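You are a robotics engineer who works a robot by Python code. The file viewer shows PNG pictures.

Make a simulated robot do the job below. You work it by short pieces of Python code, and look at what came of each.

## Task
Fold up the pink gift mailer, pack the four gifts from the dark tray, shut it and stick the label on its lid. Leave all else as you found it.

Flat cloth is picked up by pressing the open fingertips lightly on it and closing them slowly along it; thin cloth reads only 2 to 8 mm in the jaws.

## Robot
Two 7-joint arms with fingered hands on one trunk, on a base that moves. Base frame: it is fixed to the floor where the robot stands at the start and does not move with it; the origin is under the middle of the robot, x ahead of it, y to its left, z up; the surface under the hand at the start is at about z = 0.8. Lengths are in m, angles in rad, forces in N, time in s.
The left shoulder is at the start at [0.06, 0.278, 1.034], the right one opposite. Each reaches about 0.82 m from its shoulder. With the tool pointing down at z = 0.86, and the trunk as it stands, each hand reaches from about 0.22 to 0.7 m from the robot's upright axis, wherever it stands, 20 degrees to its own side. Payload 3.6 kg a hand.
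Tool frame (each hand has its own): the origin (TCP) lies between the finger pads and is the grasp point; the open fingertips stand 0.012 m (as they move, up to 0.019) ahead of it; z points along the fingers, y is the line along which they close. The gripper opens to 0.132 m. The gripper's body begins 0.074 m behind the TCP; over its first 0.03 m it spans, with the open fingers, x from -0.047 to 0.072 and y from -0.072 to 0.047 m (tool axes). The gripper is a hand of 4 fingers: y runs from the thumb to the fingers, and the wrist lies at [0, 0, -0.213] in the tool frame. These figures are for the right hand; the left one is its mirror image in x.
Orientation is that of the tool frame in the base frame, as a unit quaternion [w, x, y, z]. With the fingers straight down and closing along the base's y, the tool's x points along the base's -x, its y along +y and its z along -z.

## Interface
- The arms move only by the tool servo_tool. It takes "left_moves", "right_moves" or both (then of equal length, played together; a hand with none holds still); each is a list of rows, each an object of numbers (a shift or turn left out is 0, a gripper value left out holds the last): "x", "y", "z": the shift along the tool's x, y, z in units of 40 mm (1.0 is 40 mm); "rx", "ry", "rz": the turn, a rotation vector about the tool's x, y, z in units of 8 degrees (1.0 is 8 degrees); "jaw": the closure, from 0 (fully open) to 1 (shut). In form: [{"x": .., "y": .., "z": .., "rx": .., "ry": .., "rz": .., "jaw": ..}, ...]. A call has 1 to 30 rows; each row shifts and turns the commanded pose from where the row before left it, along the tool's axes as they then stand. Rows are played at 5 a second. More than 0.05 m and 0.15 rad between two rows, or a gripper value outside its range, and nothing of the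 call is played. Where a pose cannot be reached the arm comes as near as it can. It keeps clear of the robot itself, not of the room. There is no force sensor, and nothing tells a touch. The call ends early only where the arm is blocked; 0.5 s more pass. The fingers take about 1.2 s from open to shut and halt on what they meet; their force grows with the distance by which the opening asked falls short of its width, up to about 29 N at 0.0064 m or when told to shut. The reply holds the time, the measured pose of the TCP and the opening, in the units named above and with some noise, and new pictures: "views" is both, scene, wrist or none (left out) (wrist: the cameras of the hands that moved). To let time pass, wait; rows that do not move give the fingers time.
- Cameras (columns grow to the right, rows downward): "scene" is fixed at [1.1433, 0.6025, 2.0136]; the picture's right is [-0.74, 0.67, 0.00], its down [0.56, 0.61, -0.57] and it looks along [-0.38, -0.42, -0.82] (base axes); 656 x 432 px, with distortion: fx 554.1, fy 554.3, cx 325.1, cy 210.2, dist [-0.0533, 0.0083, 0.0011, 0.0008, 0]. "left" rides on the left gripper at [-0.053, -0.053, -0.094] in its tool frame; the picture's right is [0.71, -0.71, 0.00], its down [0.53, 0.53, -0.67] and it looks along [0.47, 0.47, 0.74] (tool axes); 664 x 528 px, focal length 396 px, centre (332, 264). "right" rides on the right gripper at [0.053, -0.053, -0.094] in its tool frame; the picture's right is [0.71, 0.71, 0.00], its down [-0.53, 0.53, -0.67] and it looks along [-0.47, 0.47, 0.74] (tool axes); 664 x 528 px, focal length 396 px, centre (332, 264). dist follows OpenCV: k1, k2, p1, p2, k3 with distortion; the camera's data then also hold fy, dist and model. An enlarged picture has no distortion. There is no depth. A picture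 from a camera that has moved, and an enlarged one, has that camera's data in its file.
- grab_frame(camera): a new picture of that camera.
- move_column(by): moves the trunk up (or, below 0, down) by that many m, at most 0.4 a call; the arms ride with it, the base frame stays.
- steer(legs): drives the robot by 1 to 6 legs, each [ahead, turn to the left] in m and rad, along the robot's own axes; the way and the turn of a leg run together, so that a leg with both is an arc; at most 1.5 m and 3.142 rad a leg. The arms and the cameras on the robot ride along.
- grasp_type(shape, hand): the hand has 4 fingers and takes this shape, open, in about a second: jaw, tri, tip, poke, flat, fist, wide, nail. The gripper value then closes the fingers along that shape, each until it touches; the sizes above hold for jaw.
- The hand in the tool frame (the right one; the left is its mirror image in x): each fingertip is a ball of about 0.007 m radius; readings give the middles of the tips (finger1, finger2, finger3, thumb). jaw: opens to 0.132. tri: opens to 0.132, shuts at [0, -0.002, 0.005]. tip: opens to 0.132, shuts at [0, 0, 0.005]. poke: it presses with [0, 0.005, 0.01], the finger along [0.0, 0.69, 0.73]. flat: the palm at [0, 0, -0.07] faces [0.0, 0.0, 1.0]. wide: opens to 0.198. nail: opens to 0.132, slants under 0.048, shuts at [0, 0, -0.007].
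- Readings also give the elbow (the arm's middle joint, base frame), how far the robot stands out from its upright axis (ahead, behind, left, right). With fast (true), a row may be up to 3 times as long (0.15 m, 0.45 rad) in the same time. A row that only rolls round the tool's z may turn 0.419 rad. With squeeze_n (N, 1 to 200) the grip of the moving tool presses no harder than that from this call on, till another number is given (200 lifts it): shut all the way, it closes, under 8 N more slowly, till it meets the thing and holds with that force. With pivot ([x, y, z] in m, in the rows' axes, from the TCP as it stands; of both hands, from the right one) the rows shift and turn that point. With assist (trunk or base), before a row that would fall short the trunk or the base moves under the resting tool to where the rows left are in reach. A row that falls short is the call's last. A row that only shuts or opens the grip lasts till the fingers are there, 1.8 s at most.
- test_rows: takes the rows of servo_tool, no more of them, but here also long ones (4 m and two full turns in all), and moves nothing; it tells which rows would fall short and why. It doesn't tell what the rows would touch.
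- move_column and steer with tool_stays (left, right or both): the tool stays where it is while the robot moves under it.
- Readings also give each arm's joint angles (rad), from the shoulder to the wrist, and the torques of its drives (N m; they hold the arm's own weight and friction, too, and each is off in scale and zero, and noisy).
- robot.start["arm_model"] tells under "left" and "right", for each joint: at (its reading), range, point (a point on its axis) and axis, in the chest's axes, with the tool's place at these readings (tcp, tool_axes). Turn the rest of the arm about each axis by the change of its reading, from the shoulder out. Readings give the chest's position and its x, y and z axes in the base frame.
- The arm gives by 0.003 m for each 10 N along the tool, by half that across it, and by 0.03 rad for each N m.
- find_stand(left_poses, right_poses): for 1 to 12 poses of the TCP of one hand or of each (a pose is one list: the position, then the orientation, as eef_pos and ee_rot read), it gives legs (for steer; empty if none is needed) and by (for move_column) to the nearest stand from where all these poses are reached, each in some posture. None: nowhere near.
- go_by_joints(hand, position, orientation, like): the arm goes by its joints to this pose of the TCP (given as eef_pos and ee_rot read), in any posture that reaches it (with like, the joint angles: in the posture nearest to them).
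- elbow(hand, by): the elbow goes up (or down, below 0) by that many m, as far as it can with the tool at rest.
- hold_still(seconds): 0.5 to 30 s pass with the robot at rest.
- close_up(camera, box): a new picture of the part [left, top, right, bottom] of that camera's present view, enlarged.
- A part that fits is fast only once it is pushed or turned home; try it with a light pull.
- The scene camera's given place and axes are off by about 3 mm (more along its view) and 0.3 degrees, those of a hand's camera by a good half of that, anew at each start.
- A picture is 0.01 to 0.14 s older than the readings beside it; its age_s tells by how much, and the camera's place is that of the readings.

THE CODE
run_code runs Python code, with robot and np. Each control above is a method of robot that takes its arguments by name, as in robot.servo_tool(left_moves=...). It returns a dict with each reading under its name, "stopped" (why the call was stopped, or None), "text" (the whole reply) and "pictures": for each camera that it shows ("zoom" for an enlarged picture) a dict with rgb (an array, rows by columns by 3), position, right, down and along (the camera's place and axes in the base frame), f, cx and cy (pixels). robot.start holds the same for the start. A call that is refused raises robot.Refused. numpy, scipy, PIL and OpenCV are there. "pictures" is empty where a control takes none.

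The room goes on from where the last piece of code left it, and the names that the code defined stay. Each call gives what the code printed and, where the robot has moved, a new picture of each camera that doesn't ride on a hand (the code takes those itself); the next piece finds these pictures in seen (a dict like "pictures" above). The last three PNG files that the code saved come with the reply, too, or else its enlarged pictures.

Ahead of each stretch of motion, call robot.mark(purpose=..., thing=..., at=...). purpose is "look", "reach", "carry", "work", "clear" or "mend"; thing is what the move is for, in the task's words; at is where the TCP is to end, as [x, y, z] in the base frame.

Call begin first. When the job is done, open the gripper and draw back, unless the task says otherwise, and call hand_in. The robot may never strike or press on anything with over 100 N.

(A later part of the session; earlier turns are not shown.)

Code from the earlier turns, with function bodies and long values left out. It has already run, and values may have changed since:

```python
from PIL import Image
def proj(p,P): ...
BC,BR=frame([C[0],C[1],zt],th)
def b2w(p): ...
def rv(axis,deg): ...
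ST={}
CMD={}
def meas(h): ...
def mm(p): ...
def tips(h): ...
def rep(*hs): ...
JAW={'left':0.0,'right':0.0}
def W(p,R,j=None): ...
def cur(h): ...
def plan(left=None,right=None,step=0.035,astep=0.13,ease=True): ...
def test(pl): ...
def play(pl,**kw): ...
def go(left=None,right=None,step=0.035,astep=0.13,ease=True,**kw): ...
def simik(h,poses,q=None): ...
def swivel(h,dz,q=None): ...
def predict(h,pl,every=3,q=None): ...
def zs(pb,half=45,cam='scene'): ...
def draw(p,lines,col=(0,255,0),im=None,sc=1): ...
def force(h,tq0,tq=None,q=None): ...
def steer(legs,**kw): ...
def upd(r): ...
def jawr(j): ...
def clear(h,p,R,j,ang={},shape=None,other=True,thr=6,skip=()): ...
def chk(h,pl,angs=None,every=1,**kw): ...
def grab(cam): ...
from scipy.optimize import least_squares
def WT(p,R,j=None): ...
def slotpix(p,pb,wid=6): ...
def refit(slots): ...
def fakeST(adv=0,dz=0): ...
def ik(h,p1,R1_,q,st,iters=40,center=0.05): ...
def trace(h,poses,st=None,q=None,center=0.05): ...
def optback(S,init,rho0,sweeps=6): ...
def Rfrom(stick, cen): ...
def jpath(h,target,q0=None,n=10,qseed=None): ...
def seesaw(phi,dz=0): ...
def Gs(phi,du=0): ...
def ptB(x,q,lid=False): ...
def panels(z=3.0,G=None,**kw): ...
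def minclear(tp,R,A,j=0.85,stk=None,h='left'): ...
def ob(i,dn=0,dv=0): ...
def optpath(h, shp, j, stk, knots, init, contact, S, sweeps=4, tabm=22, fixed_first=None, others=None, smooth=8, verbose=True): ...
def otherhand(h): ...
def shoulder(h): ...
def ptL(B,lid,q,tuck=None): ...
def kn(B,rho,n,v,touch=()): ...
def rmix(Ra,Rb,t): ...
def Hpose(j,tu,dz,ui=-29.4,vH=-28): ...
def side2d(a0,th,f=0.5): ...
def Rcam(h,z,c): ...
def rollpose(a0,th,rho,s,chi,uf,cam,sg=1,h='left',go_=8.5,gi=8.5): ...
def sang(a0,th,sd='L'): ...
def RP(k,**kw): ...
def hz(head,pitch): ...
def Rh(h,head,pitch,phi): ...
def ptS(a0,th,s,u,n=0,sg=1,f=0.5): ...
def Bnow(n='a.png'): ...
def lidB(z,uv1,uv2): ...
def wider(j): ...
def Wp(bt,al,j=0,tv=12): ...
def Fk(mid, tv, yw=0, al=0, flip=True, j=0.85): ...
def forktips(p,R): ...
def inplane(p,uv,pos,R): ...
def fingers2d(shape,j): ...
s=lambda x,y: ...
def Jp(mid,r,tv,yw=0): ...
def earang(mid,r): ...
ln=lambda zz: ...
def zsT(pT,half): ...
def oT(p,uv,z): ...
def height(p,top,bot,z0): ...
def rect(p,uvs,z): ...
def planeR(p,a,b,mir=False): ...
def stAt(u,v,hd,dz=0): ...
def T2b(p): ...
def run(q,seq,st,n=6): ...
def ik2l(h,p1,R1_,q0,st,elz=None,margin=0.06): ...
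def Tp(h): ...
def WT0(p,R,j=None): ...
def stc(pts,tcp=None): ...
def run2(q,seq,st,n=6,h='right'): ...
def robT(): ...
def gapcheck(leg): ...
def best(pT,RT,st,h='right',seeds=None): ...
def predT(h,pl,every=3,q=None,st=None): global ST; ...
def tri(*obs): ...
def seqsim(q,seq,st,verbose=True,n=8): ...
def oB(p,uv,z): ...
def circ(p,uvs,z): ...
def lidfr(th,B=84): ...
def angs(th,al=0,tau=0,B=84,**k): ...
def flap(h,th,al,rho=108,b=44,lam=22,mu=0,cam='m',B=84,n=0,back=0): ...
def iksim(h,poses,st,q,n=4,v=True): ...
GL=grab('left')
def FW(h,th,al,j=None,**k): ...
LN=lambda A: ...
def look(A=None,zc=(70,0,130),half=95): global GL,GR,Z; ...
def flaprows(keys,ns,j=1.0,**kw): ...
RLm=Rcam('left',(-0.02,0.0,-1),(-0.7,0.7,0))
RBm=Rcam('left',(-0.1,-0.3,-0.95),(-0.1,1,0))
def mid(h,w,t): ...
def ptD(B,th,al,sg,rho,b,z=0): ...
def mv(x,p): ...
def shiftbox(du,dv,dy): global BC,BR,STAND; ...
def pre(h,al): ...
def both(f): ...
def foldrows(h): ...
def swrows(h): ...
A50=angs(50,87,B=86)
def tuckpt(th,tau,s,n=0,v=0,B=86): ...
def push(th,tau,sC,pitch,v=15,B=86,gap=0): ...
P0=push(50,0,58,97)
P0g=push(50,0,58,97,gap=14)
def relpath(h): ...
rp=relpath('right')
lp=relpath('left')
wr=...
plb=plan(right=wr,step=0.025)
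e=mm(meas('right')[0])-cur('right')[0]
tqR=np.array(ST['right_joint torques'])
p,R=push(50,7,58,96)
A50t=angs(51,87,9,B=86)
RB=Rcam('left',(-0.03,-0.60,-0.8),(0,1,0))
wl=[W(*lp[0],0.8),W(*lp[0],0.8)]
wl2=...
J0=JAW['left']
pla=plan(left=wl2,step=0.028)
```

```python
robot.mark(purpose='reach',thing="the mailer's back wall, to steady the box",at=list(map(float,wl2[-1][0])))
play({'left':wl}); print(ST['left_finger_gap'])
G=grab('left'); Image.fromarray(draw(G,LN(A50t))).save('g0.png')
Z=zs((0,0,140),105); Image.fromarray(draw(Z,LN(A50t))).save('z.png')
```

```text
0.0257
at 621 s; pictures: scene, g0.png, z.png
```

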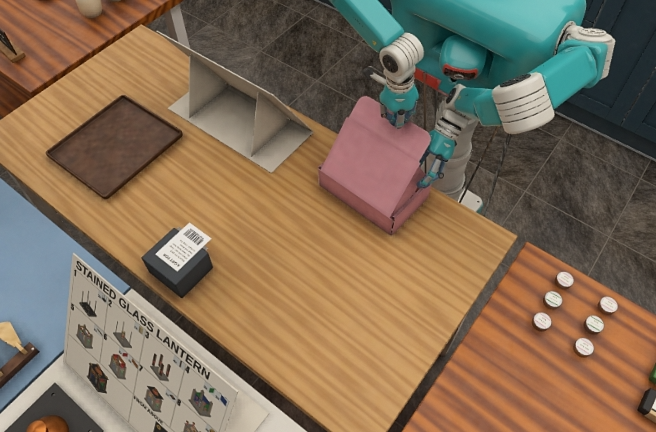

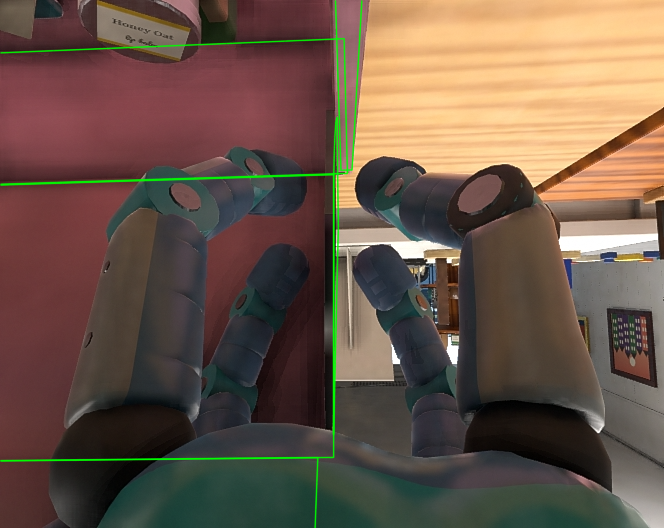

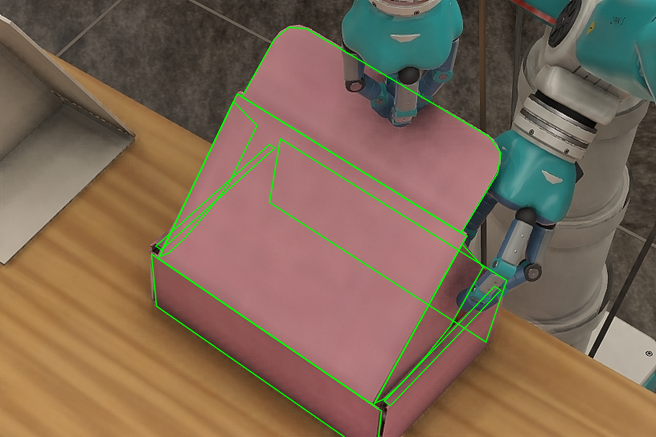

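```python
play(pla); rep('left'); look(A50t,zc=(30,0,120),half=105)
```

```text
t 626.6 stopped None
left [140.3  -9.9  36.8] z [-0.03 -0.6  -0.8 ] y [-0.69 -0.56  0.45] gap 0.0531  err [ 2.3 -1.9  0.8] rot 0.2 elbow [-49. 301. 315.]
   q [1.293, 0.311, -1.522, 0.932, 2.108, -0.791, -1.822] tq [13.73, 4.93, 5.16, 0.66, 0.28, 0.19, -0.01]
   tips [[116.1, 5.7, 19.7], [117.5, -32.0, 48.5], [164.2, -32.4, 46.2], [163.0, 5.9, 17.6]]
at 627 s; pictures: scene, gr.png, gl.png, z.png
```

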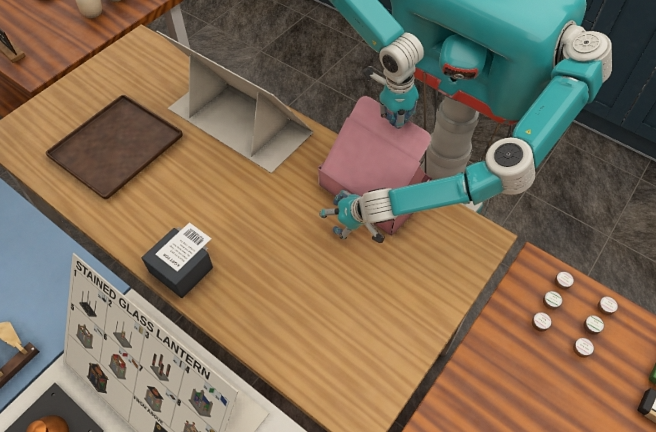

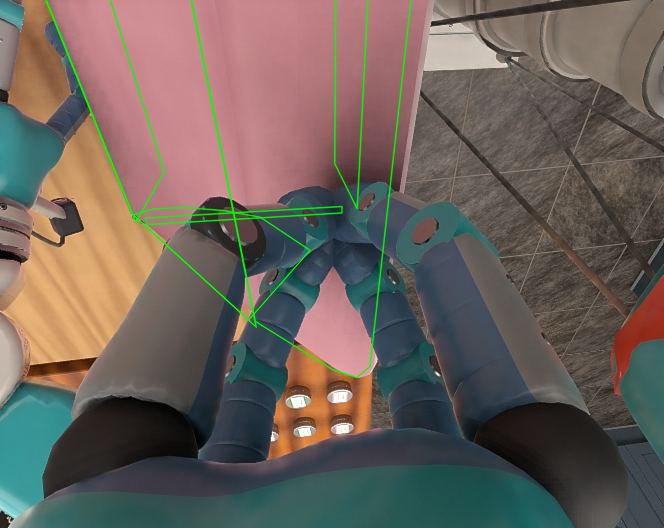

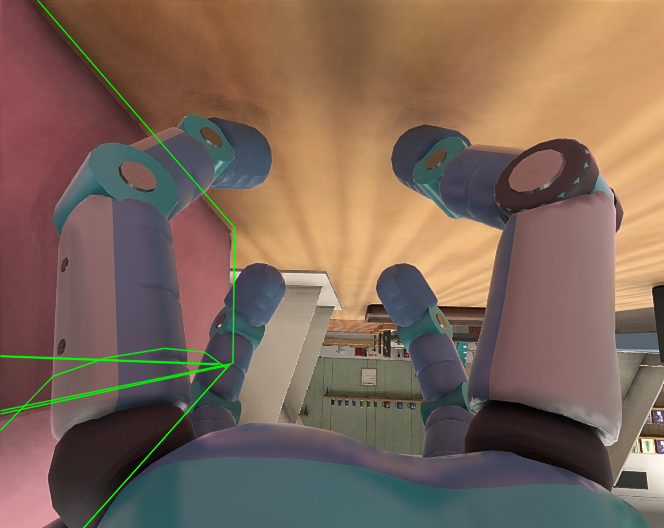

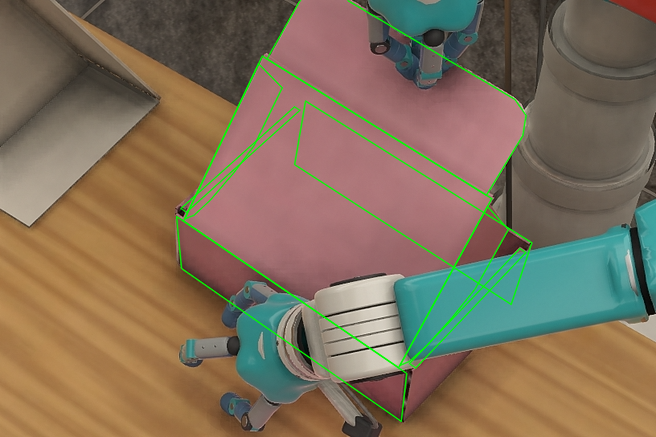

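```python
robot.mark(purpose='work',thing="fold the mailer lid's tuck flap down",at=list(map(float,W(*push(31,102,46,50,B=85))[0])))
def pushrows(keys,ns,off=np.zeros(3),B=85):
    K=np.array(keys,float); out=[]
    for a,b,n in zip(K[:-1],K[1:],ns):
        for t in np.linspace(0,1,n+1)[1:]:
            p,R=push(*(a+(b-a)*t),B=B); out.append(W(p+off,R,1.0))
    return out
rr=pushrows([(50,7,58,96),(47,25,57,88),(43,47,55,77)],[3,4])
ll=[W((138-(138-128.5)*min(1,(i+1)/4),-8,36),RB,0.6) for i in range(len(rr))]
pl={'right':rr,'left':ll}; test(pl); tqL=np.array(ST['left_joint torques'])
play(pl); rep('right','left'); print(force('left',tqL))
look(angs(43,87,47,B=85),zc=(0,0,120),half=105)
```

```text
right 7 rows: every row is in reach
left 7 rows: every row is in reach
t 628.3 stopped None
right [-83.2  15.8 198.5] z [ 0.22  0.   -0.97] y [-0.69  0.71 -0.16] gap 0.0  err [1.  0.8 1.9] rot 0.1 elbow [ -96. -189.  612.]
   q [2.286, 0.384, -1.904, 2.136, 1.714, -0.827, -0.288] tq [7.14, 5.85, 3.83, -1.0, -0.1, 0.01, 0.05]
   tips [[-85.3, 11.9, 192.8], [-85.3, 19.9, 192.5], [-77.8, 19.7, 194.4], [-78.7, 12.1, 194.1]]
left [129.2  -8.4  33.8] z [-0.03 -0.6  -0.8 ] y [-0.69 -0.57  0.45] gap 0.0531  err [ 0.7 -0.4 -2.2] rot 0.1 elbow [-47. 313. 318.]
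   q [1.292, 0.34, -1.539, 1.005, 2.087, -0.757, -1.78] tq [13.48, 4.17, 5.36, 0.34, 0.28, 0.2, -0.01]
   tips [[104.9, 7.1, 16.7], [106.4, -30.5, 45.5], [153.2, -30.8, 43.2], [151.9, 7.4, 14.6]]
[ 0.3 -1.1 -0.9]
at 628 s; pictures: scene, gr.png, gl.png, z.png
```

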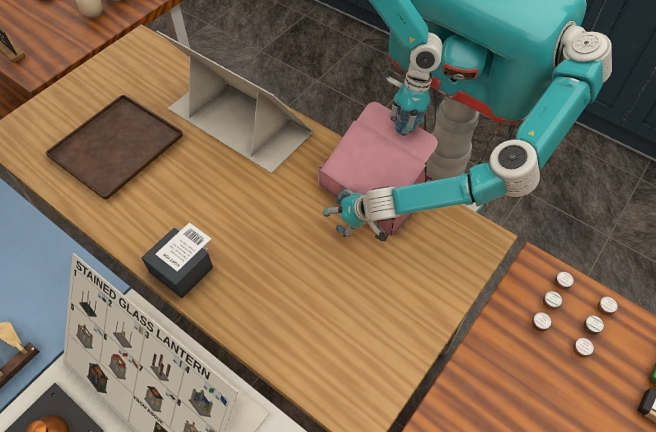

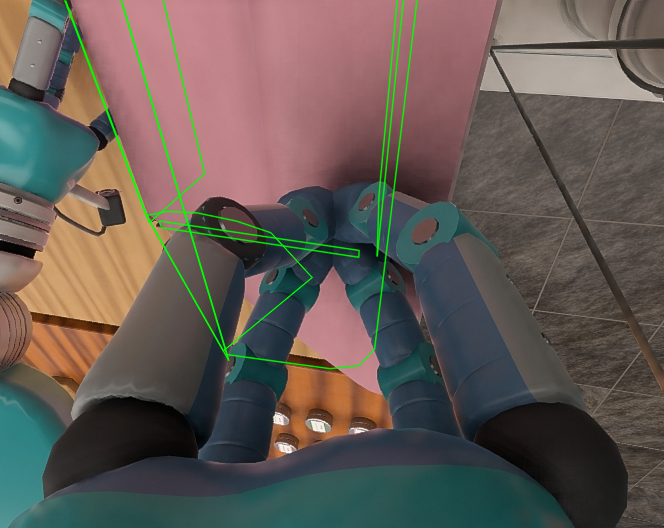

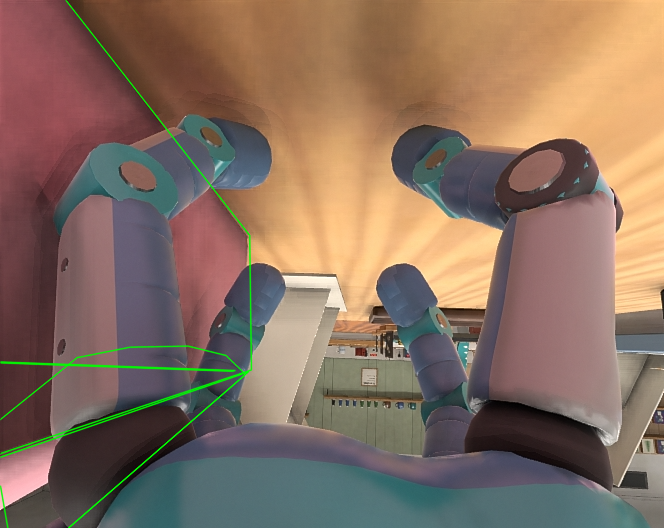

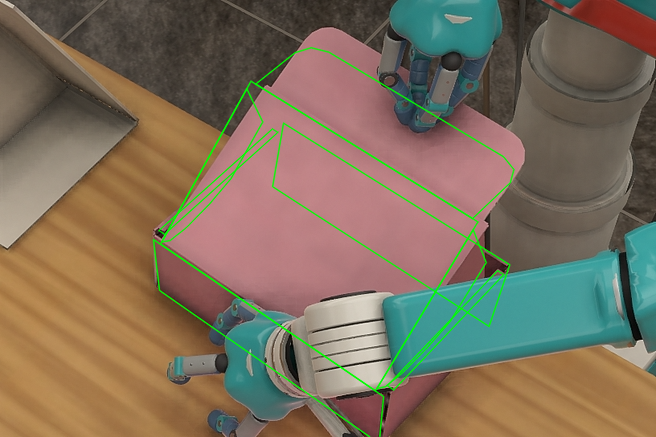

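```python
def edgefit(obs,lines,x0,w=None):
    # obs: (pic,px,fn) points; lines: (pic,px,fn->(A,B)) point on projected line
    def f(x):
        r=[]
        for p,q,fn in obs: r+=list(proj(p,b2w(np.array(fn(x))/1000))[0]-np.array(q))
        for p,q,fn in lines:
            A,B_=proj(p,b2w(np.array(fn(x))/1000)); d=(B_-A)/np.linalg.norm(B_-A); e=np.array(q)-A; r.append(e[0]*d[1]-e[1]*d[0])
        if w is not None: r+=list((x-np.array(x0))*np.array(w))
        return r
    r=least_squares(f,x0); return r.x.round(1),r.fun.round(1)
cre=lambda sg:(lambda x:mv(x,ptL(x[3],180-x[4]-x[3],(312,113*sg,0))))
hin=lambda sg:(lambda x:mv(x,ptL(x[3],180-x[4]-x[3],(158,113*sg,0))))
def tipl(v0,v1,z=0): return lambda x:[mv(x,ptL(x[3],180-x[4]-x[3],(385,v,z),x[5])) for v in (v0,v1)]
x,res=edgefit([(Z,(489,225),cre(1)),(Z,(263,86),cre(-1)),(Z,(165,238),hin(-1))],[(Z,(350,35),tipl(-80,80)),(Z,(505,128),tipl(-80,80)),(GR,(498,0),tipl(-20,20,1.5)),(GR,(455,195),tipl(-20,20,1.5))],[0,0,0,86,36,22],w=[.5,.5,2,.5,0,0]); print(x,res)
```

```text
[-1.1  0.2  0.1 87.5 32.5  9.5] [-0.3 -1.6  2.  -0.5 -1.8  2.1  0.8 -0.7 -1.4  1.9 -0.6  0.1  0.2  0.8
 -0.  -0. ]
at 628 s; pictures: none, as the robot has not moved
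```

```python
def RH(pitch,yaw=0):
    a=np.radians(pitch); z=rv([0,0,1],yaw)@np.array([np.cos(a),0,-np.sin(a)]); return Rcam('right',z,rv([0,0,1],yaw)@np.array([0,-1,0]))
def fork(th,tau,s,pitch,j,n=0,row=0,v=15,B=87):
    # row=+1: upper ball row, -1: lower, 0: middle; placed at (s,n) on the tuck
    a=np.radians(pitch); R=RH(pitch); e=np.array([np.sin(a),0,np.cos(a)]); aa=jawr(min(j,1))*0.707
    C=tuckpt(th,tau,s,n,v,B)-row*aa*e; return W(C-5*R[:,2],R,j)
w1=[fork(39,9,58,80,0.9,8.8,-1),fork(43,9,72,84,0.8,8.8,-1),fork(48,9,57,80,0.8,8.8,1),fork(49,9,60,52,0.8,8.8,1),fork(49,9,66,47,0.85,8.8,1)]
w2=[fork(49,9,66,47,1),fork(55,35,66,40,1),fork(53,55,68,36,1),fork(46,72,70,38,1,8,1),fork(43,98,64,45,1,8.8,1)]
pl=plan(right=w1+w2,step=0.03); predict('right',pl,2); test(pl); print(mm(ST['chest position']))
```

```text
0 [-79.  15. 210.] elbow [ -97. -199.  612.] q [ 2.28  0.42 -1.88  2.11  1.79 -0.85 -0.38] err 0 stand 358
2 [-74.  15. 240.] elbow [-108. -212.  628.] q [ 2.32  0.47 -1.85  2.1   1.87 -0.9  -0.46] err 0 stand 374
4 [-74.  15. 239.] elbow [-146. -167.  654.] q [ 2.49  0.36 -1.92  2.22  1.6  -0.84 -0.08] err 0 stand 404
6 [-74.  15. 240.] elbow [-182. -117.  658.] q [ 2.61  0.2  -1.94  2.29  1.36 -0.93  0.3 ] err 0 stand 427
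8 [-72.  15. 237.] elbow [-195.  -88.  649.] q [ 2.64  0.1  -1.94  2.31  1.27 -1.03  0.46] err 0 stand 431
10 [-88.  15. 190.] elbow [-203.  -31.  598.] q [ 2.61 -0.14 -1.94  2.29  1.19 -1.17  0.71] err 0 stand 428
12 [-86.  15. 147.] elbow [-181.  -28.  572.] q [ 2.51 -0.18 -2.02  2.23  1.12 -1.08  0.72] err 0 stand 408
13 [-81.  15. 139.] elbow [-173.  -32.  569.] q [ 2.48 -0.17 -2.05  2.21  1.1  -1.04  0.7 ] err 0 stand 400
right 14 rows: right hand would fall short: row 10, 11, 12, 13 (row 10: the arm would meet the robot's body; short by 0.021 m and 0.087 rad; the last pose is in reach with the trunk moved by 0.1 m; with assist the robot looks for a place from which the rows are in reach)
[-382.3   20.1  392.4]
at 628 s; pictures: scene
```

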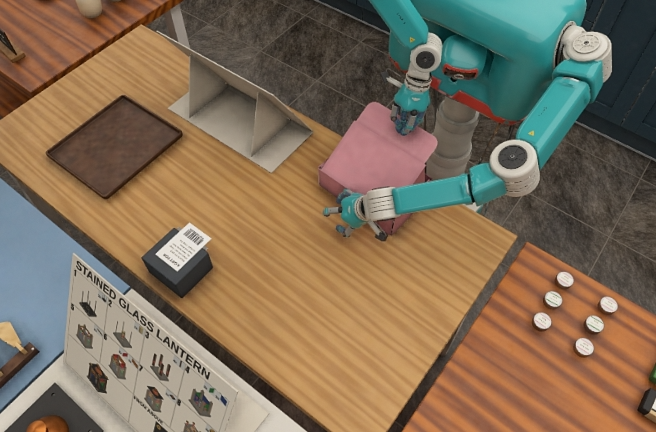

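```python
for dz in (-0.10,-0.17):
    q=swivel('right',dz); print(dz,q.round(2)); predict('right',pl,3,q=q)
    o=simik('right',pl['right'],q); print('wrist',[mm(x[1][5]).round().tolist() for x in o[::3]])
```

```text
-0.1 [ 1.88  0.46 -1.56  2.14  1.51 -1.29 -0.27]
0 [-79.  15. 210.] elbow [ -42. -246.  514.] q [ 1.88  0.48 -1.54  2.11  1.56 -1.3  -0.32] err 0 stand 277
3 [-74.  15. 240.] elbow [ -54. -239.  546.] q [ 1.99  0.49 -1.53  2.17  1.53 -1.33 -0.24] err 0 stand 311
6 [-74.  15. 240.] elbow [ -72. -180.  564.] q [ 2.11  0.32 -1.64  2.3   1.24 -1.48  0.14] err 0 stand 346
9 [-78.  15. 216.] elbow [ -84. -121.  544.] q [ 2.14  0.12 -1.76  2.32  1.08 -1.65  0.39] err 0 stand 353
12 [-86.  15. 147.] elbow [ -74. -106.  495.] q [ 2.02  0.02 -1.88  2.24  0.99 -1.57  0.44] err 0 stand 319
13 [-81.  15. 139.] elbow [ -70. -113.  492.] q [ 2.    0.04 -1.9   2.23  0.98 -1.53  0.41] err 0 stand 311
wrist [[-121.0, 15.0, 418.0], [-144.0, 15.0, 441.0], [-211.0, 15.0, 402.0], [-247.0, 15.0, 346.0], [-242.0, 15.0, 292.0]]
-0.17 [ 1.64  0.43 -1.36  2.14  1.4  -1.55 -0.3 ]
0 [-79.  15. 210.] elbow [ -27. -257.  445.] q [ 1.65  0.45 -1.34  2.11  1.45 -1.56 -0.34] err 0 stand 214
3 [-74.  15. 240.] elbow [ -31. -250.  475.] q [ 1.75  0.45 -1.32  2.16  1.42 -1.6  -0.27] err 0 stand 242
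6 [-74.  15. 240.] elbow [ -40. -200.  494.] q [ 1.86  0.32 -1.47  2.3   1.15 -1.75  0.03] err 0 stand 268
9 [-78.  15. 216.] elbow [ -50. -151.  478.] q [ 1.88  0.15 -1.64  2.32  0.97 -1.89  0.23] err 0 stand 274
12 [-86.  15. 147.] elbow [ -46. -144.  434.] q [ 1.77  0.08 -1.78  2.25  0.87 -1.8   0.27] err 0 stand 243
13 [-81.  15. 139.] elbow [ -43. -152.  432.] q [ 1.75  0.11 -1.79  2.23  0.87 -1.75  0.24] err 0 stand 236
wrist [[-121.0, 15.0, 418.0], [-144.0, 15.0, 441.0], [-211.0, 15.0, 402.0], [-247.0, 15.0, 346.0], [-242.0, 15.0, 292.0]]
at 628 s; pictures: none, as the robot has not moved
```

```python
robot.mark(purpose='work',thing="crease the mailer lid's tuck flap",at=list(map(float,w2[-1][0])))
upd(robot.elbow(hand='right',by=-0.14)); print(ST['stopped'],mm(ST['right_elbow']),mm(meas('right')[0])-cur('right')[0])
test(pl)
for pit in (42,46):
    w2b_=[fork(49,9,66,47,1),fork(56,35,66,pit+2,1),fork(55,55,68,pit,1),fork(47,72,70,pit,1,8,1),fork(44,98,64,pit+6,1,8.8,1)]
    test(plan(right=w1+w2b_,step=0.03))
```

```text
None [ -29.5 -250.2  475.4] [0.9 0.7 1.8]
right 14 rows: right hand would fall short: row 10, 11, 12 (row 10: the arm would meet the robot's body; short by 0.021 m and 0.087 rad; the last pose is in reach with the trunk moved by 0.1 m; with assist the robot looks for a place from which the rows are in reach)
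right 14 rows: right hand would fall short: row 10, 11, 12 (row 10: the arm would meet the robot's body; short by 0.017 m and 0.035 rad; the last pose is in reach with the trunk moved by -0.1 m; with assist the robot looks for a place from which the rows are in reach)
right 14 rows: right hand would fall short: row 10, 11, 12 (row 10: the arm would meet the robot's body; short by 0.009 m and 0.0 rad; the last pose is in reach with the trunk moved by -0.1 m; with assist the robot looks for a place from which the rows are in reach)
at 630 s; pictures: scene
```

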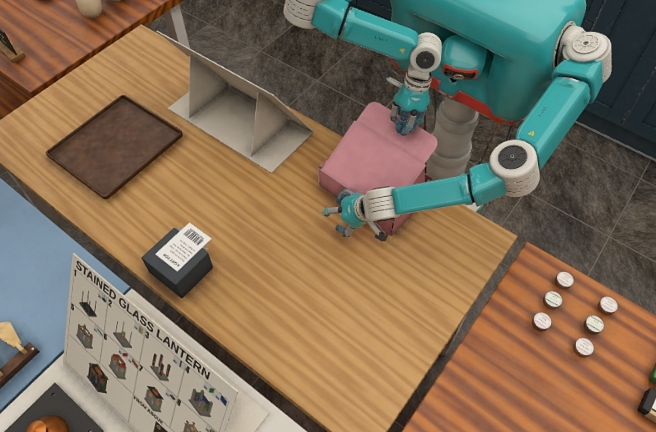

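```python
u,v,hd=robT()
for du,dh in ((-35,-3),(-45,-5)):
    st=stAt(u+du,v+3,hd+dh); q,e,pts=ik2l('left',*CMD['left'],ST['left_joint angles'],st); print(du,dh,q.round(2),e, np.linalg.norm(pts[5]-pts[1]))
    print(iksim('right',[('x',(mm(w[0]),BR.T@w[1])) for w in w2],st,np.array(ST['right_joint angles'])))
```

```text
-35 -3 [ 1.28  0.33 -1.49  0.86  2.13 -0.83 -1.87] 7.528294703133546e-06 0.570333179800979
   x [ 1.94  0.35 -1.56  2.22  1.09 -1.61 -0.06] err 0 elbow [ -94. -218.  518.] stand 280
   x [ 1.95  0.27 -1.64  2.24  0.97 -1.69  0.05] err 0 elbow [ -95. -196.  510.] stand 312
   x [ 1.91  0.17 -1.73  2.24  0.88 -1.77  0.17] err 0 elbow [ -95. -170.  486.] stand 300
   x [ 1.85  0.09 -1.79  2.22  0.84 -1.77  0.22] err 0 elbow [ -94. -156.  457.] stand 283
   x [ 1.79  0.16 -1.81  2.15  0.83 -1.61  0.12] err 0 elbow [ -86. -179.  447.] stand 264
[ 1.79168843  0.15508778 -1.8136772   2.14996922  0.8330885  -1.61023345
  0.12472157]
-45 -5 [ 1.27  0.37 -1.48  0.86  2.14 -0.83 -1.88] 7.010671501792829e-06 0.5698885982968803
   x [ 1.94  0.34 -1.56  2.17  1.07 -1.57 -0.12] err 0 elbow [-112. -228.  516.] stand 291
   x [ 1.94  0.27 -1.64  2.2   0.95 -1.65 -0.01] err 0 elbow [-112. -208.  509.] stand 319
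   x [ 1.91  0.17 -1.73  2.2   0.84 -1.72  0.1 ] err 0 elbow [-111. -183.  485.] stand 306
   x [ 1.84  0.1  -1.79  2.18  0.81 -1.73  0.16] err 0 elbow [-110. -170.  457.] stand 289
   x [ 1.79  0.16 -1.81  2.11  0.81 -1.57  0.06] err 0 elbow [-103. -192.  446.] stand 271
[ 1.78770797  0.15523977 -1.80563424  2.10643146  0.81458719 -1.57229124
  0.06191378]
at 630 s; pictures: none, as the robot has not moved
```

```python
m0={h:meas(h) for h in CMD}
r=steer([[-0.042,-0.08]],tool_stays='both'); print(r['stopped'],robT())
for h in CMD: print(h,(mm(meas(h)[0])-mm(m0[h][0])).round(1))
rep('right','left')
look(angs(32.5,87,9.5,B=87),zc=(0,0,120),half=105)
```

```text
None (np.float64(-530.5), np.float64(-40.4), np.float64(-6.6))
left [-0.4  0.8  0.1]
right [-2.2 -0.6 -1.7]
t 631.8 stopped None
right [-85.4  15.1 196.7] z [ 0.22 -0.   -0.98] y [-0.69  0.71 -0.16] gap 0.0  err [-1.2  0.1  0.1] rot 0.3 elbow [ -95. -266.  469.]
   q [1.747, 0.428, -1.459, 1.974, 1.459, -1.4, -0.503] tq [9.29, 3.63, 7.31, -0.4, -0.12, 0.04, 0.02]
   tips [[-87.6, 11.3, 191.0], [-87.5, 19.2, 190.7], [-80.0, 19.0, 192.6], [-80.9, 11.4, 192.3]]
left [129.2  -7.8  34.4] z [-0.04 -0.6  -0.8 ] y [-0.69 -0.56  0.45] gap 0.0531  err [ 0.7  0.2 -1.6] rot 0.5 elbow [-71. 293. 309.]
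   q [1.262, 0.344, -1.457, 0.838, 2.108, -0.846, -1.873] tq [13.62, 3.92, 4.93, 0.04, 0.34, 0.08, -0.07]
   tips [[105.0, 7.9, 17.4], [106.4, -29.8, 46.2], [153.1, -30.4, 43.7], [152.0, 7.9, 15.1]]
at 632 s; pictures: scene, gr.png, gl.png, z.png
```

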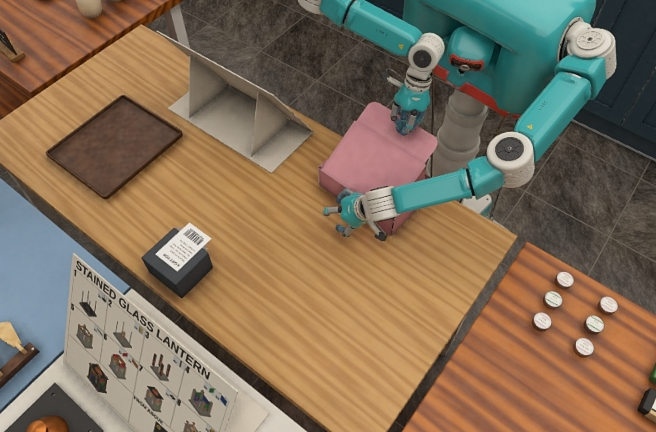

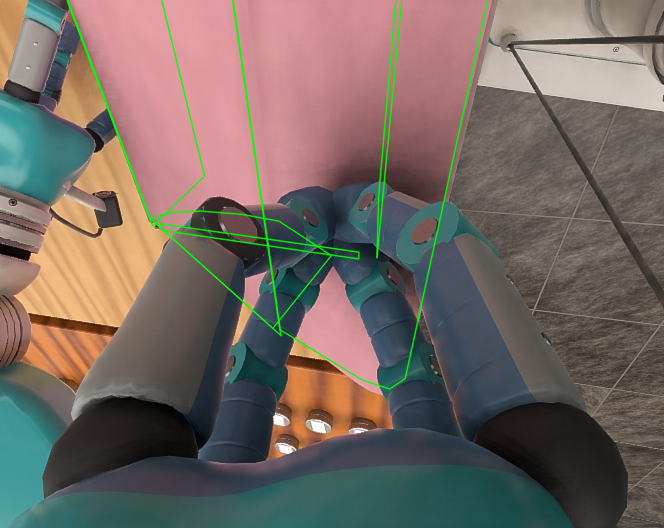

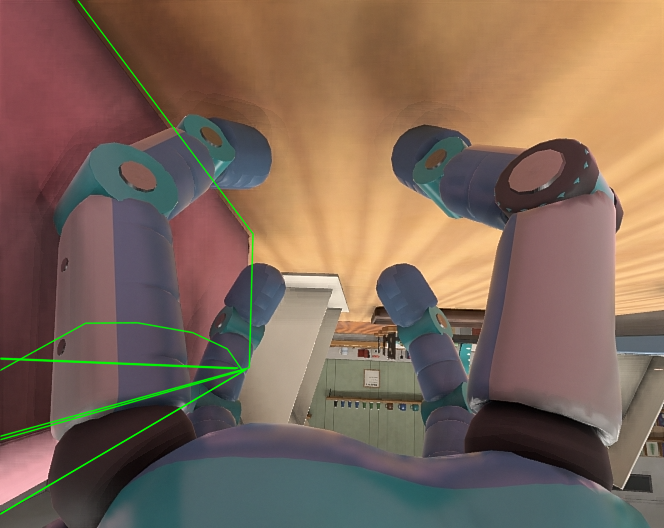

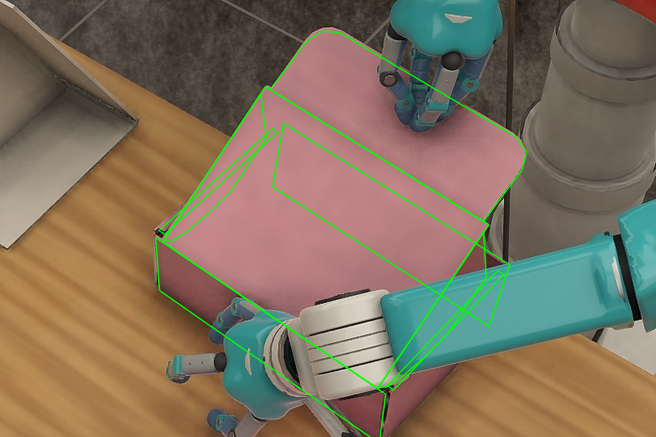

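```python
w1=[fork(38,8,56,80,0.9,8.8,-1),fork(42,7,70,84,0.8,8.8,-1),fork(47,6,57,80,0.8,8.8,1),fork(49,5,60,54,0.8,8.8,1),fork(49,5,63,47,0.82,8.8,1)]
pl=plan(right=w1+w2,step=0.03); test(pl)
pl=plan(right=w1,step=0.012,astep=0.1); play(pl); rep('right')
look(angs(49,87,5,B=87),zc=(0,0,140),half=105)
```

```text
right 14 rows: right hand would fall short: row 10, 11, 12 (row 10: the arm would meet the robot's body; short by 0.005 m and 0.017 rad; the last pose is in reach with the trunk moved by 0.05 m; with assist the robot looks for a place from which the rows are in reach)
t 634.8 stopped None
right [-70.6  14.9 243.9] z [ 0.68  0.   -0.74] y [-0.52  0.71 -0.48] gap 0.025  err [ 0.3 -0.1  1.9] rot 0.5 elbow [-106. -228.  517.]
   q [1.936, 0.365, -1.559, 2.197, 1.082, -1.573, -0.117] tq [8.32, 4.88, 6.43, -0.45, -0.31, -0.31, -0.04]
   tips [[-77.1, 2.3, 231.3], [-76.8, 27.7, 231.6], [-58.0, 27.9, 249.8], [-57.6, 1.5, 249.3]]
at 635 s; pictures: scene, gr.png, gl.png, z.png
```

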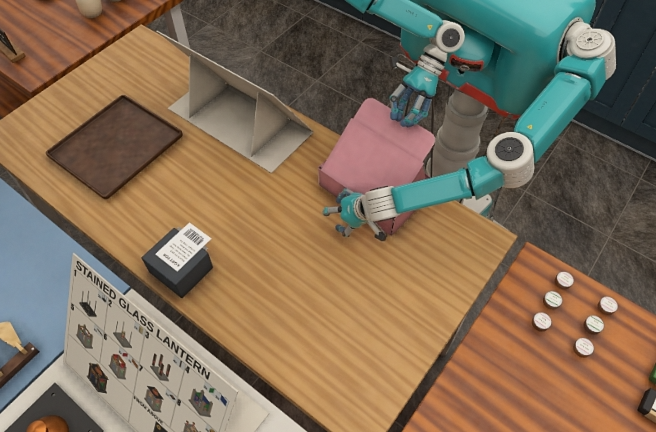

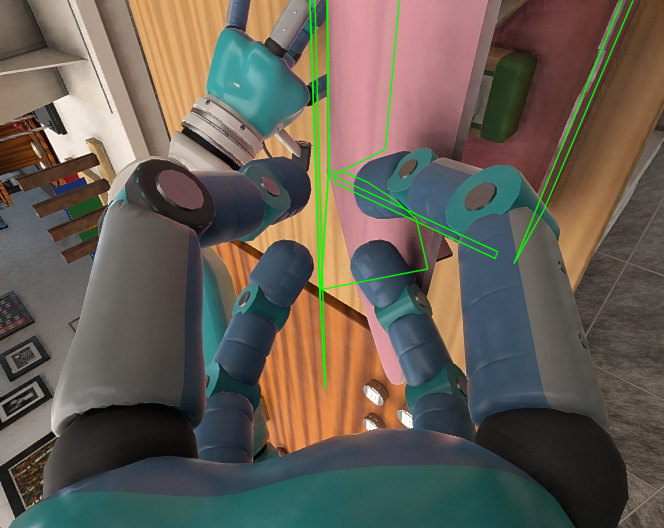

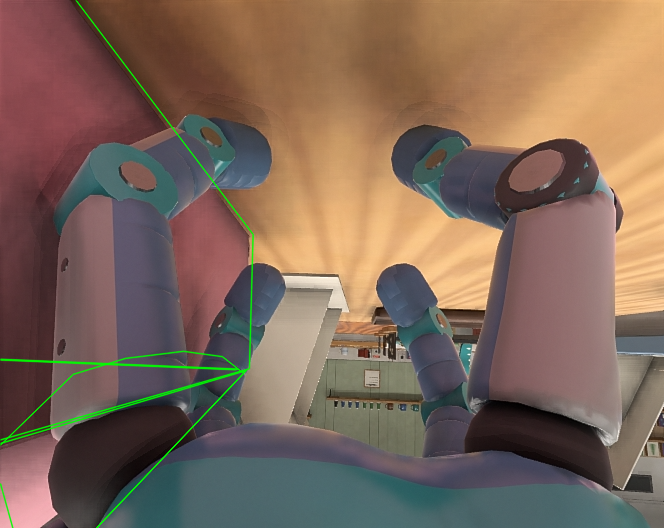

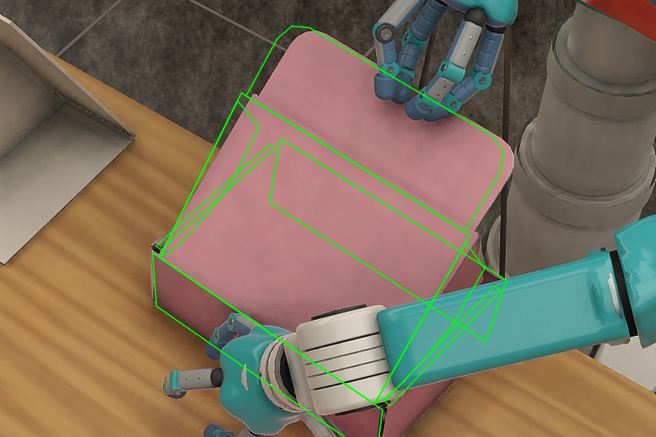

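```python
x,res=edgefit([(Z,(478,233),cre(1)),(Z,(253,93),cre(-1)),(Z,(162,250),hin(-1))],[(Z,(325,35),tipl(-80,80)),(Z,(495,130),tipl(-80,80)),(GR,(484,0),tipl(-20,20,0)),(GR,(456,140),tipl(-20,20,0)),(GR,(497,0),tipl(-20,20,3))],[0,0,0,87,43,6],w=[.5,.5,2,.5,0,0]); print(x,res)
def tk(x,p):
    c=mv(x,tuckpt(x[4],x[5],0,0,0,x[3])); a=np.radians(180-x[4]+x[5]); d=np.array([np.cos(a),0,np.sin(a)]); o=np.array([np.sin(a),0,-np.cos(a)]); return np.array([(p-c)@d,(p-c)@o]).round(1)
print([tk(x,t) for t in tips('right')])
```

```text
[-1.3 -0.1 -0.1 88.8 42.7 10. ] [ 0.  -0.  -1.4 -0.6 -0.8  3.9 -3.9  0.8 -0.4  1.9 -1.2 -0.6 -0.1 -0.2
  0.9 -0.   0. ]
[array([60.5, 15.5]), array([60.4, 15.9]), array([54.4, 41.4]), array([53.8, 41.2])]
at 635 s; pictures: none, as the robot has not moved
```

```python
def fork(th,tau,s,pitch,j,n=0,row=0,v=15,B=88.5,du=-1.3):
    a=np.radians(pitch); R=RH(pitch); e=np.array([np.sin(a),0,np.cos(a)]); aa=jawr(min(j,1))*0.707
    C=tuckpt(th,tau,s,n,v,B)-row*aa*e+[du,0,0]; return W(C-5*R[:,2],R,j)
w1=[fork(43,9,68,66,0.8,11,-1),fork(43,9,76,78,0.8,9,-1),fork(43,9,84,80,0.8,7,-1)]
pl=plan(right=w1,step=0.01,astep=0.12); play(pl); rep('right')
look(angs(47,87,8,B=88),zc=(0,0,140),half=105)
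```

```text
t 636.7 stopped None
right [-85.7  15.5 248.1] z [ 0.17  0.   -0.99] y [-0.7   0.71 -0.12] gap 0.0261  err [0.4 0.5 1.7] rot 0.2 elbow [-100. -270.  495.]
   q [1.815, 0.473, -1.363, 1.937, 1.627, -1.454, -0.583] tq [9.78, 5.0, 7.48, -0.3, 0.01, -0.04, 0.06]
   tips [[-98.4, 0.7, 241.6], [-99.0, 29.9, 239.7], [-70.4, 30.7, 246.0], [-71.5, 1.8, 245.1]]
at 637 s; pictures: scene, gr.png, gl.png, z.png
```

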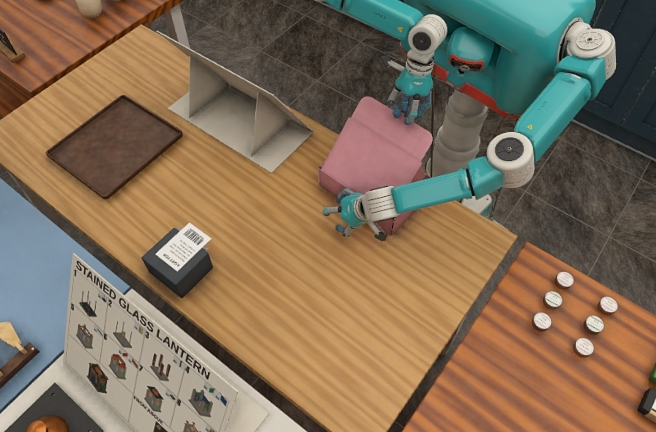

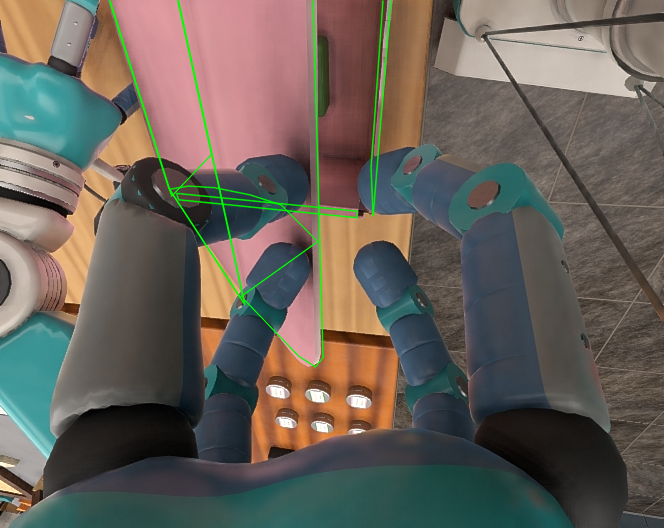

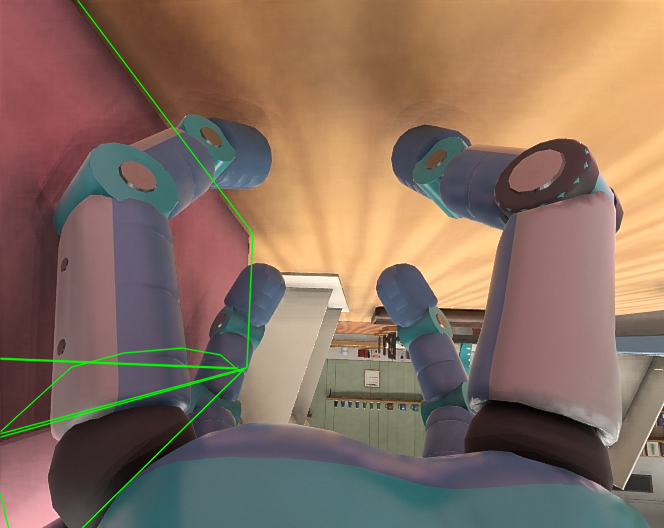

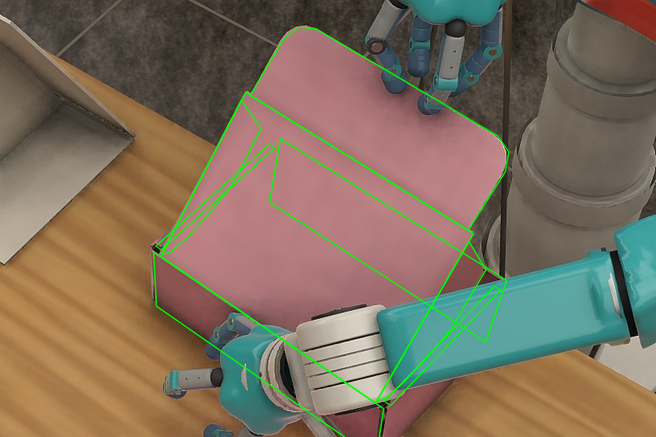

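```python
f=lambda *a,**k:fork(*a,B=88,du=0,**k)
w1=[f(47.5,8,64,62,0.8,8.8,1),f(48,8,64.5,45,0.84,8.8,1),f(48.5,8,65,43,0.93,0,0)]
pl=plan(right=w1,step=0.01,astep=0.13,ease=False); play(pl)
play({'right':[(*CMD['right'],1.0)]},squeeze_n=12); rep('right'); print(ST['right_fingertips'])
tqR=np.array(ST['right_joint torques']); tqL=np.array(ST['left_joint torques'])
w2=[f(52,22,65,43,1),f(55,38,65,42,1),f(55,55,66,41,1)]
test(plan(right=w2+[f(48,72,68,42,1,8,1),f(44,98,63,48,1,8.8,1)],step=0.02))
look(angs(48.5,87,8,B=88),zc=(0,0,140),half=105)
```

```text
t 639.2 stopped None
right [-73.2  15.2 242.3] z [ 0.72  0.   -0.69] y [-0.49  0.71 -0.51] gap 0.0112  err [0.9 0.2 0.1] rot 0.6 elbow [-107. -213.  523.]
   q [1.963, 0.326, -1.604, 2.224, 1.028, -1.604, -0.04] tq [8.21, 5.97, 6.63, -0.39, -0.41, -0.48, 0.01]
   tips [[-74.0, 9.5, 236.0], [-74.5, 20.2, 236.3], [-66.5, 22.0, 244.8], [-66.5, 9.0, 244.8]]
[[0.0076, -0.0004, 0.0037], [0.0002, 0.0073, 0.0032], [-0.0094, 0.0003, 0.0031], [-0.0001, -0.0089, 0.0031]]
right 8 rows: right hand would fall short: row 3, 4, 5 (row 3: the arm would meet the robot's body; short by 0.009 m and 0.0 rad; the last pose is in reach with the trunk moved by -0.05 m; with assist the robot looks for a place from which the rows are in reach)
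at 639 s; pictures: scene, gr.png, gl.png, z.png
```

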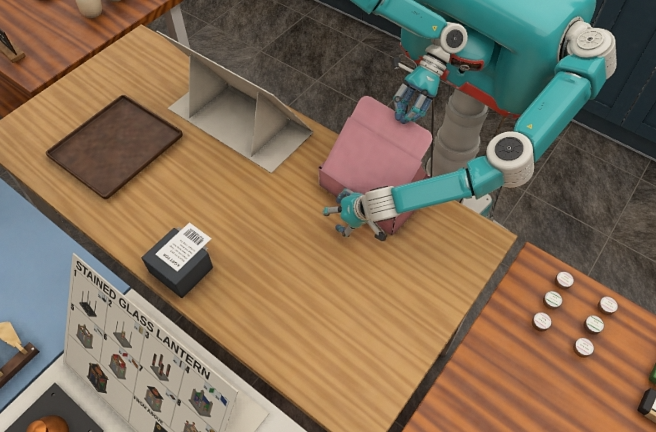

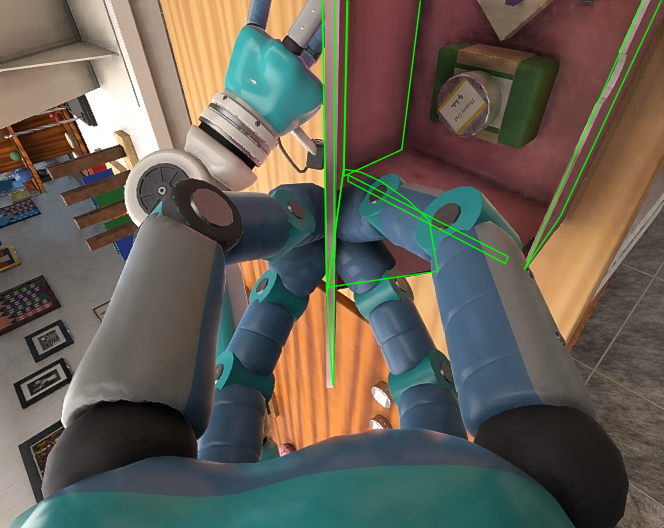

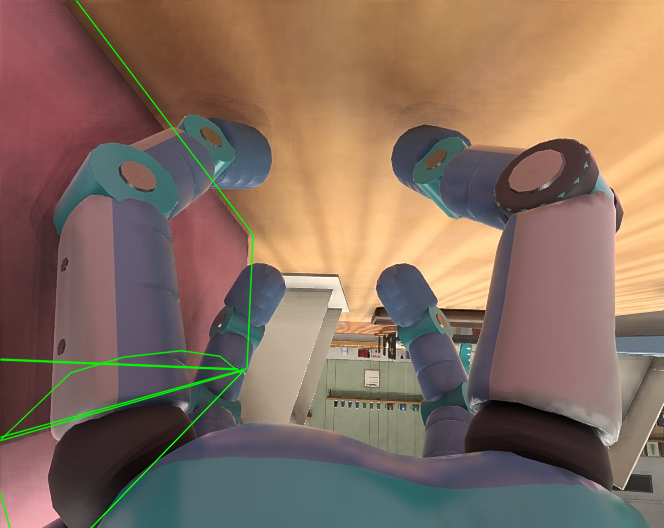

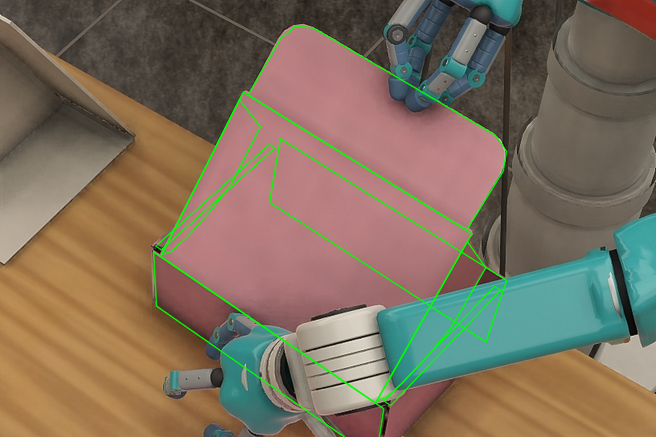

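```python
f2=lambda *a,**k:fork(*a,B=85,du=0.5,**k)
for p1,p2,p3 in ((44,46,48),(46,49,52),(42,43,46)):
    w2=[f2(51,20,65,43,1),f2(55,38,65,p1,1),f2(56,55,66,p2,1),f2(50,72,68,p3,1,8,1),f2(45,98,63,p3+2,1,8.8,1)]
    pl=plan(right=w2,step=0.015); test(pl); print([mm(x[0]-0.213*x[1][:,2]).round().tolist() for x in w2])
```

```text
right 9 rows: right hand would fall short: row 6 (row 6: the arm would meet the robot's body; short by 0.011 m and 0.017 rad; another posture of the arm reaches the last pose; with assist the robot looks for a place from which the rows are in reach)
[[-226.0, 15.0, 383.0], [-222.0, 15.0, 378.0], [-218.0, 15.0, 367.0], [-229.0, 15.0, 340.0], [-212.0, 15.0, 309.0]]
right 9 rows: every row is in reach
[[-226.0, 15.0, 383.0], [-216.0, 15.0, 383.0], [-209.0, 15.0, 374.0], [-217.0, 15.0, 350.0], [-200.0, 15.0, 318.0]]
right 9 rows: right hand would fall short: row 5, 6, 7, 8, 9 (row 5: the arm would meet the robot's body; short by 0.014 m and 0.017 rad; another posture of the arm reaches the last pose; with assist the robot looks for a place from which the rows are in reach)
[[-226.0, 15.0, 383.0], [-227.0, 15.0, 372.0], [-226.0, 15.0, 358.0], [-234.0, 15.0, 334.0], [-218.0, 15.0, 304.0]]
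at 639 s; pictures: scene
```

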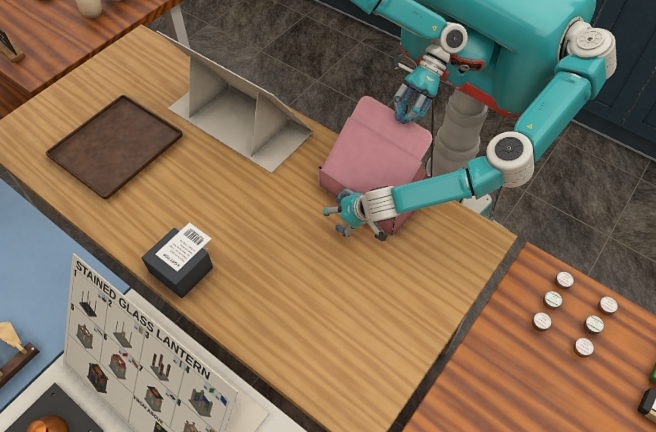

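```python
w2=[f2(51,20,65,43,1),f2(55,40,65,46,1)]
pl=plan(right=w2,step=0.006,ease=False); play(pl); rep('right'); print(ST['right_fingertips'],force('right',tqR),force('left',tqL))
look(angs(55,87,40,B=85),zc=(0,0,140),half=105)
```

```text
t 640.3 stopped None
right [-72.8  16.  232.1] z [ 0.69  0.01 -0.72] y [-0.51  0.71 -0.48] gap 0.011  err [-4.   1.   4.5] rot 0.6 elbow [-109. -214.  518.]
   q [1.939, 0.333, -1.604, 2.206, 1.037, -1.569, -0.065] tq [6.03, 5.68, 1.19, -2.16, -0.4, -0.25, 0.01]
   tips [[-73.8, 10.4, 225.9], [-73.8, 20.8, 226.3], [-66.0, 22.9, 234.4], [-66.3, 10.6, 234.0]]
[[0.0076, -0.0004, 0.0037], [0.0, 0.0067, 0.0035], [-0.0094, 0.0003, 0.0031], [-0.0004, -0.0081, 0.0031]] [ 11.4   0.6 -14. ] [-4.3 -1.8 -0.5]
at 640 s; pictures: scene, gr.png, gl.png, z.png
```

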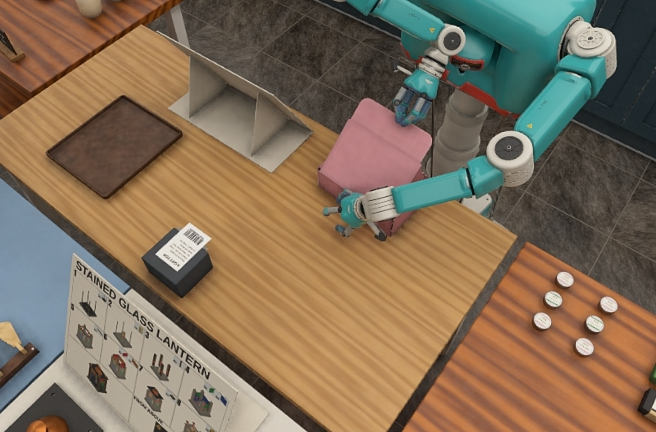

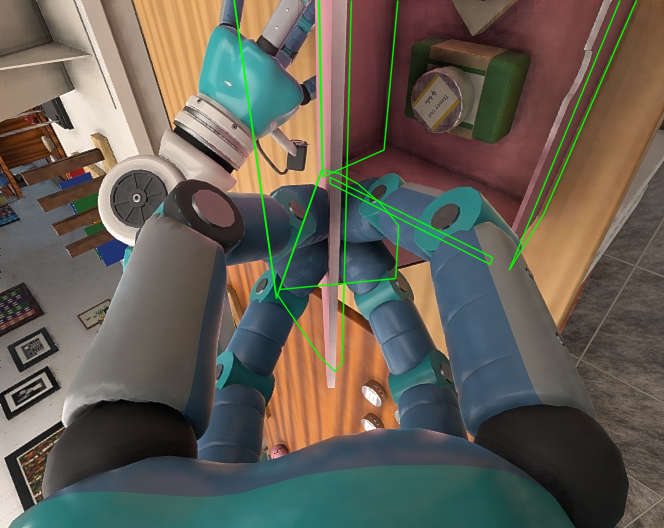

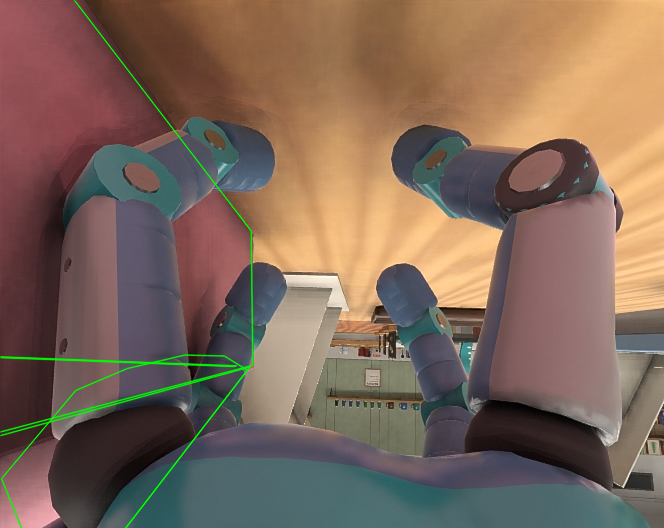

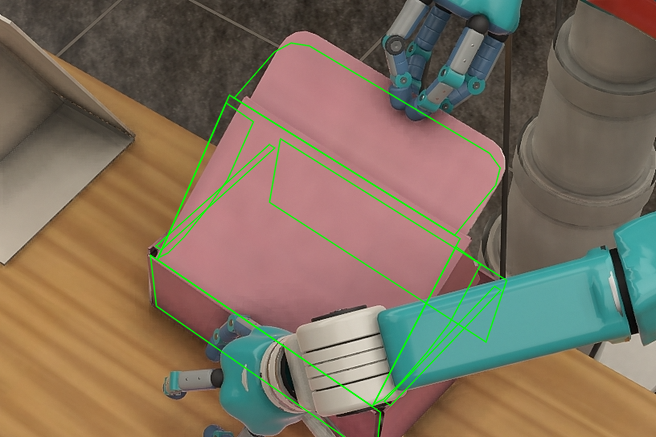

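```python
x,res=edgefit([(Z,(471,237),cre(1)),(Z,(246,96),cre(-1)),(Z,(157,254),hin(-1)),(Z,(150,303),lambda x:mv(x,(80,-124,1))),(GL,(249,232),lambda x:mv(x,(80,-122,1)))],[(Z,(318,34),tipl(-80,80)),(Z,(488,135),tipl(-80,80)),(GR,(333,0),tipl(-20,20,0)),(GR,(329,170),tipl(-20,20,0))],[2,0,0,84,47,8],w=[.3,.5,2,.2,0,0]); print(x,res)
print([tk(x,t) for t in tips('right')])
f3=lambda *a,**k:fork(*a,B=84.5,du=2.0,**k)
for pa,pb,pc,pd in ((36,34,41,48),(38,37,43,50)):
    w2=[f3(54,14,65,40,1),f3(61,25,65,pa,1),f3(64,45,65,pb,1),f3(60,60,66,pc,1),f3(52,75,67,pd,1,7,1),f3(45,98,63,54,1,8.8,1)]
    pl=plan(right=w2,step=0.015); test(pl); print([mm(x_[0]-0.213*x_[1][:,2]).round().tolist() for x_ in w2])
```

```text
[-0.5 -1.8 -0.7 85.1 42.8 -2.5] [ 0.1  0.6  0.6 -1.1 -1.7  1.8  1.8 -1.3  1.4 -0.5 -1.8 -0.2  1.3 -1.7
 -0.7 -0.9 -1.5  0.2 -0.  -0. ]
[array([60.6, -3.8]), array([60.9, -3.5]), array([61.1,  7.7]), array([61.1,  7.2])]
right 13 rows: every row is in reach
[[-219.0, 15.0, 387.0], [-216.0, 15.0, 382.0], [-222.0, 15.0, 362.0], [-220.0, 15.0, 357.0], [-221.0, 15.0, 341.0], [-198.0, 15.0, 318.0]]
right 13 rows: every row is in reach
[[-219.0, 15.0, 387.0], [-211.0, 15.0, 388.0], [-215.0, 15.0, 372.0], [-214.0, 15.0, 363.0], [-215.0, 15.0, 346.0], [-198.0, 15.0, 318.0]]
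at 640 s; pictures: scene
```

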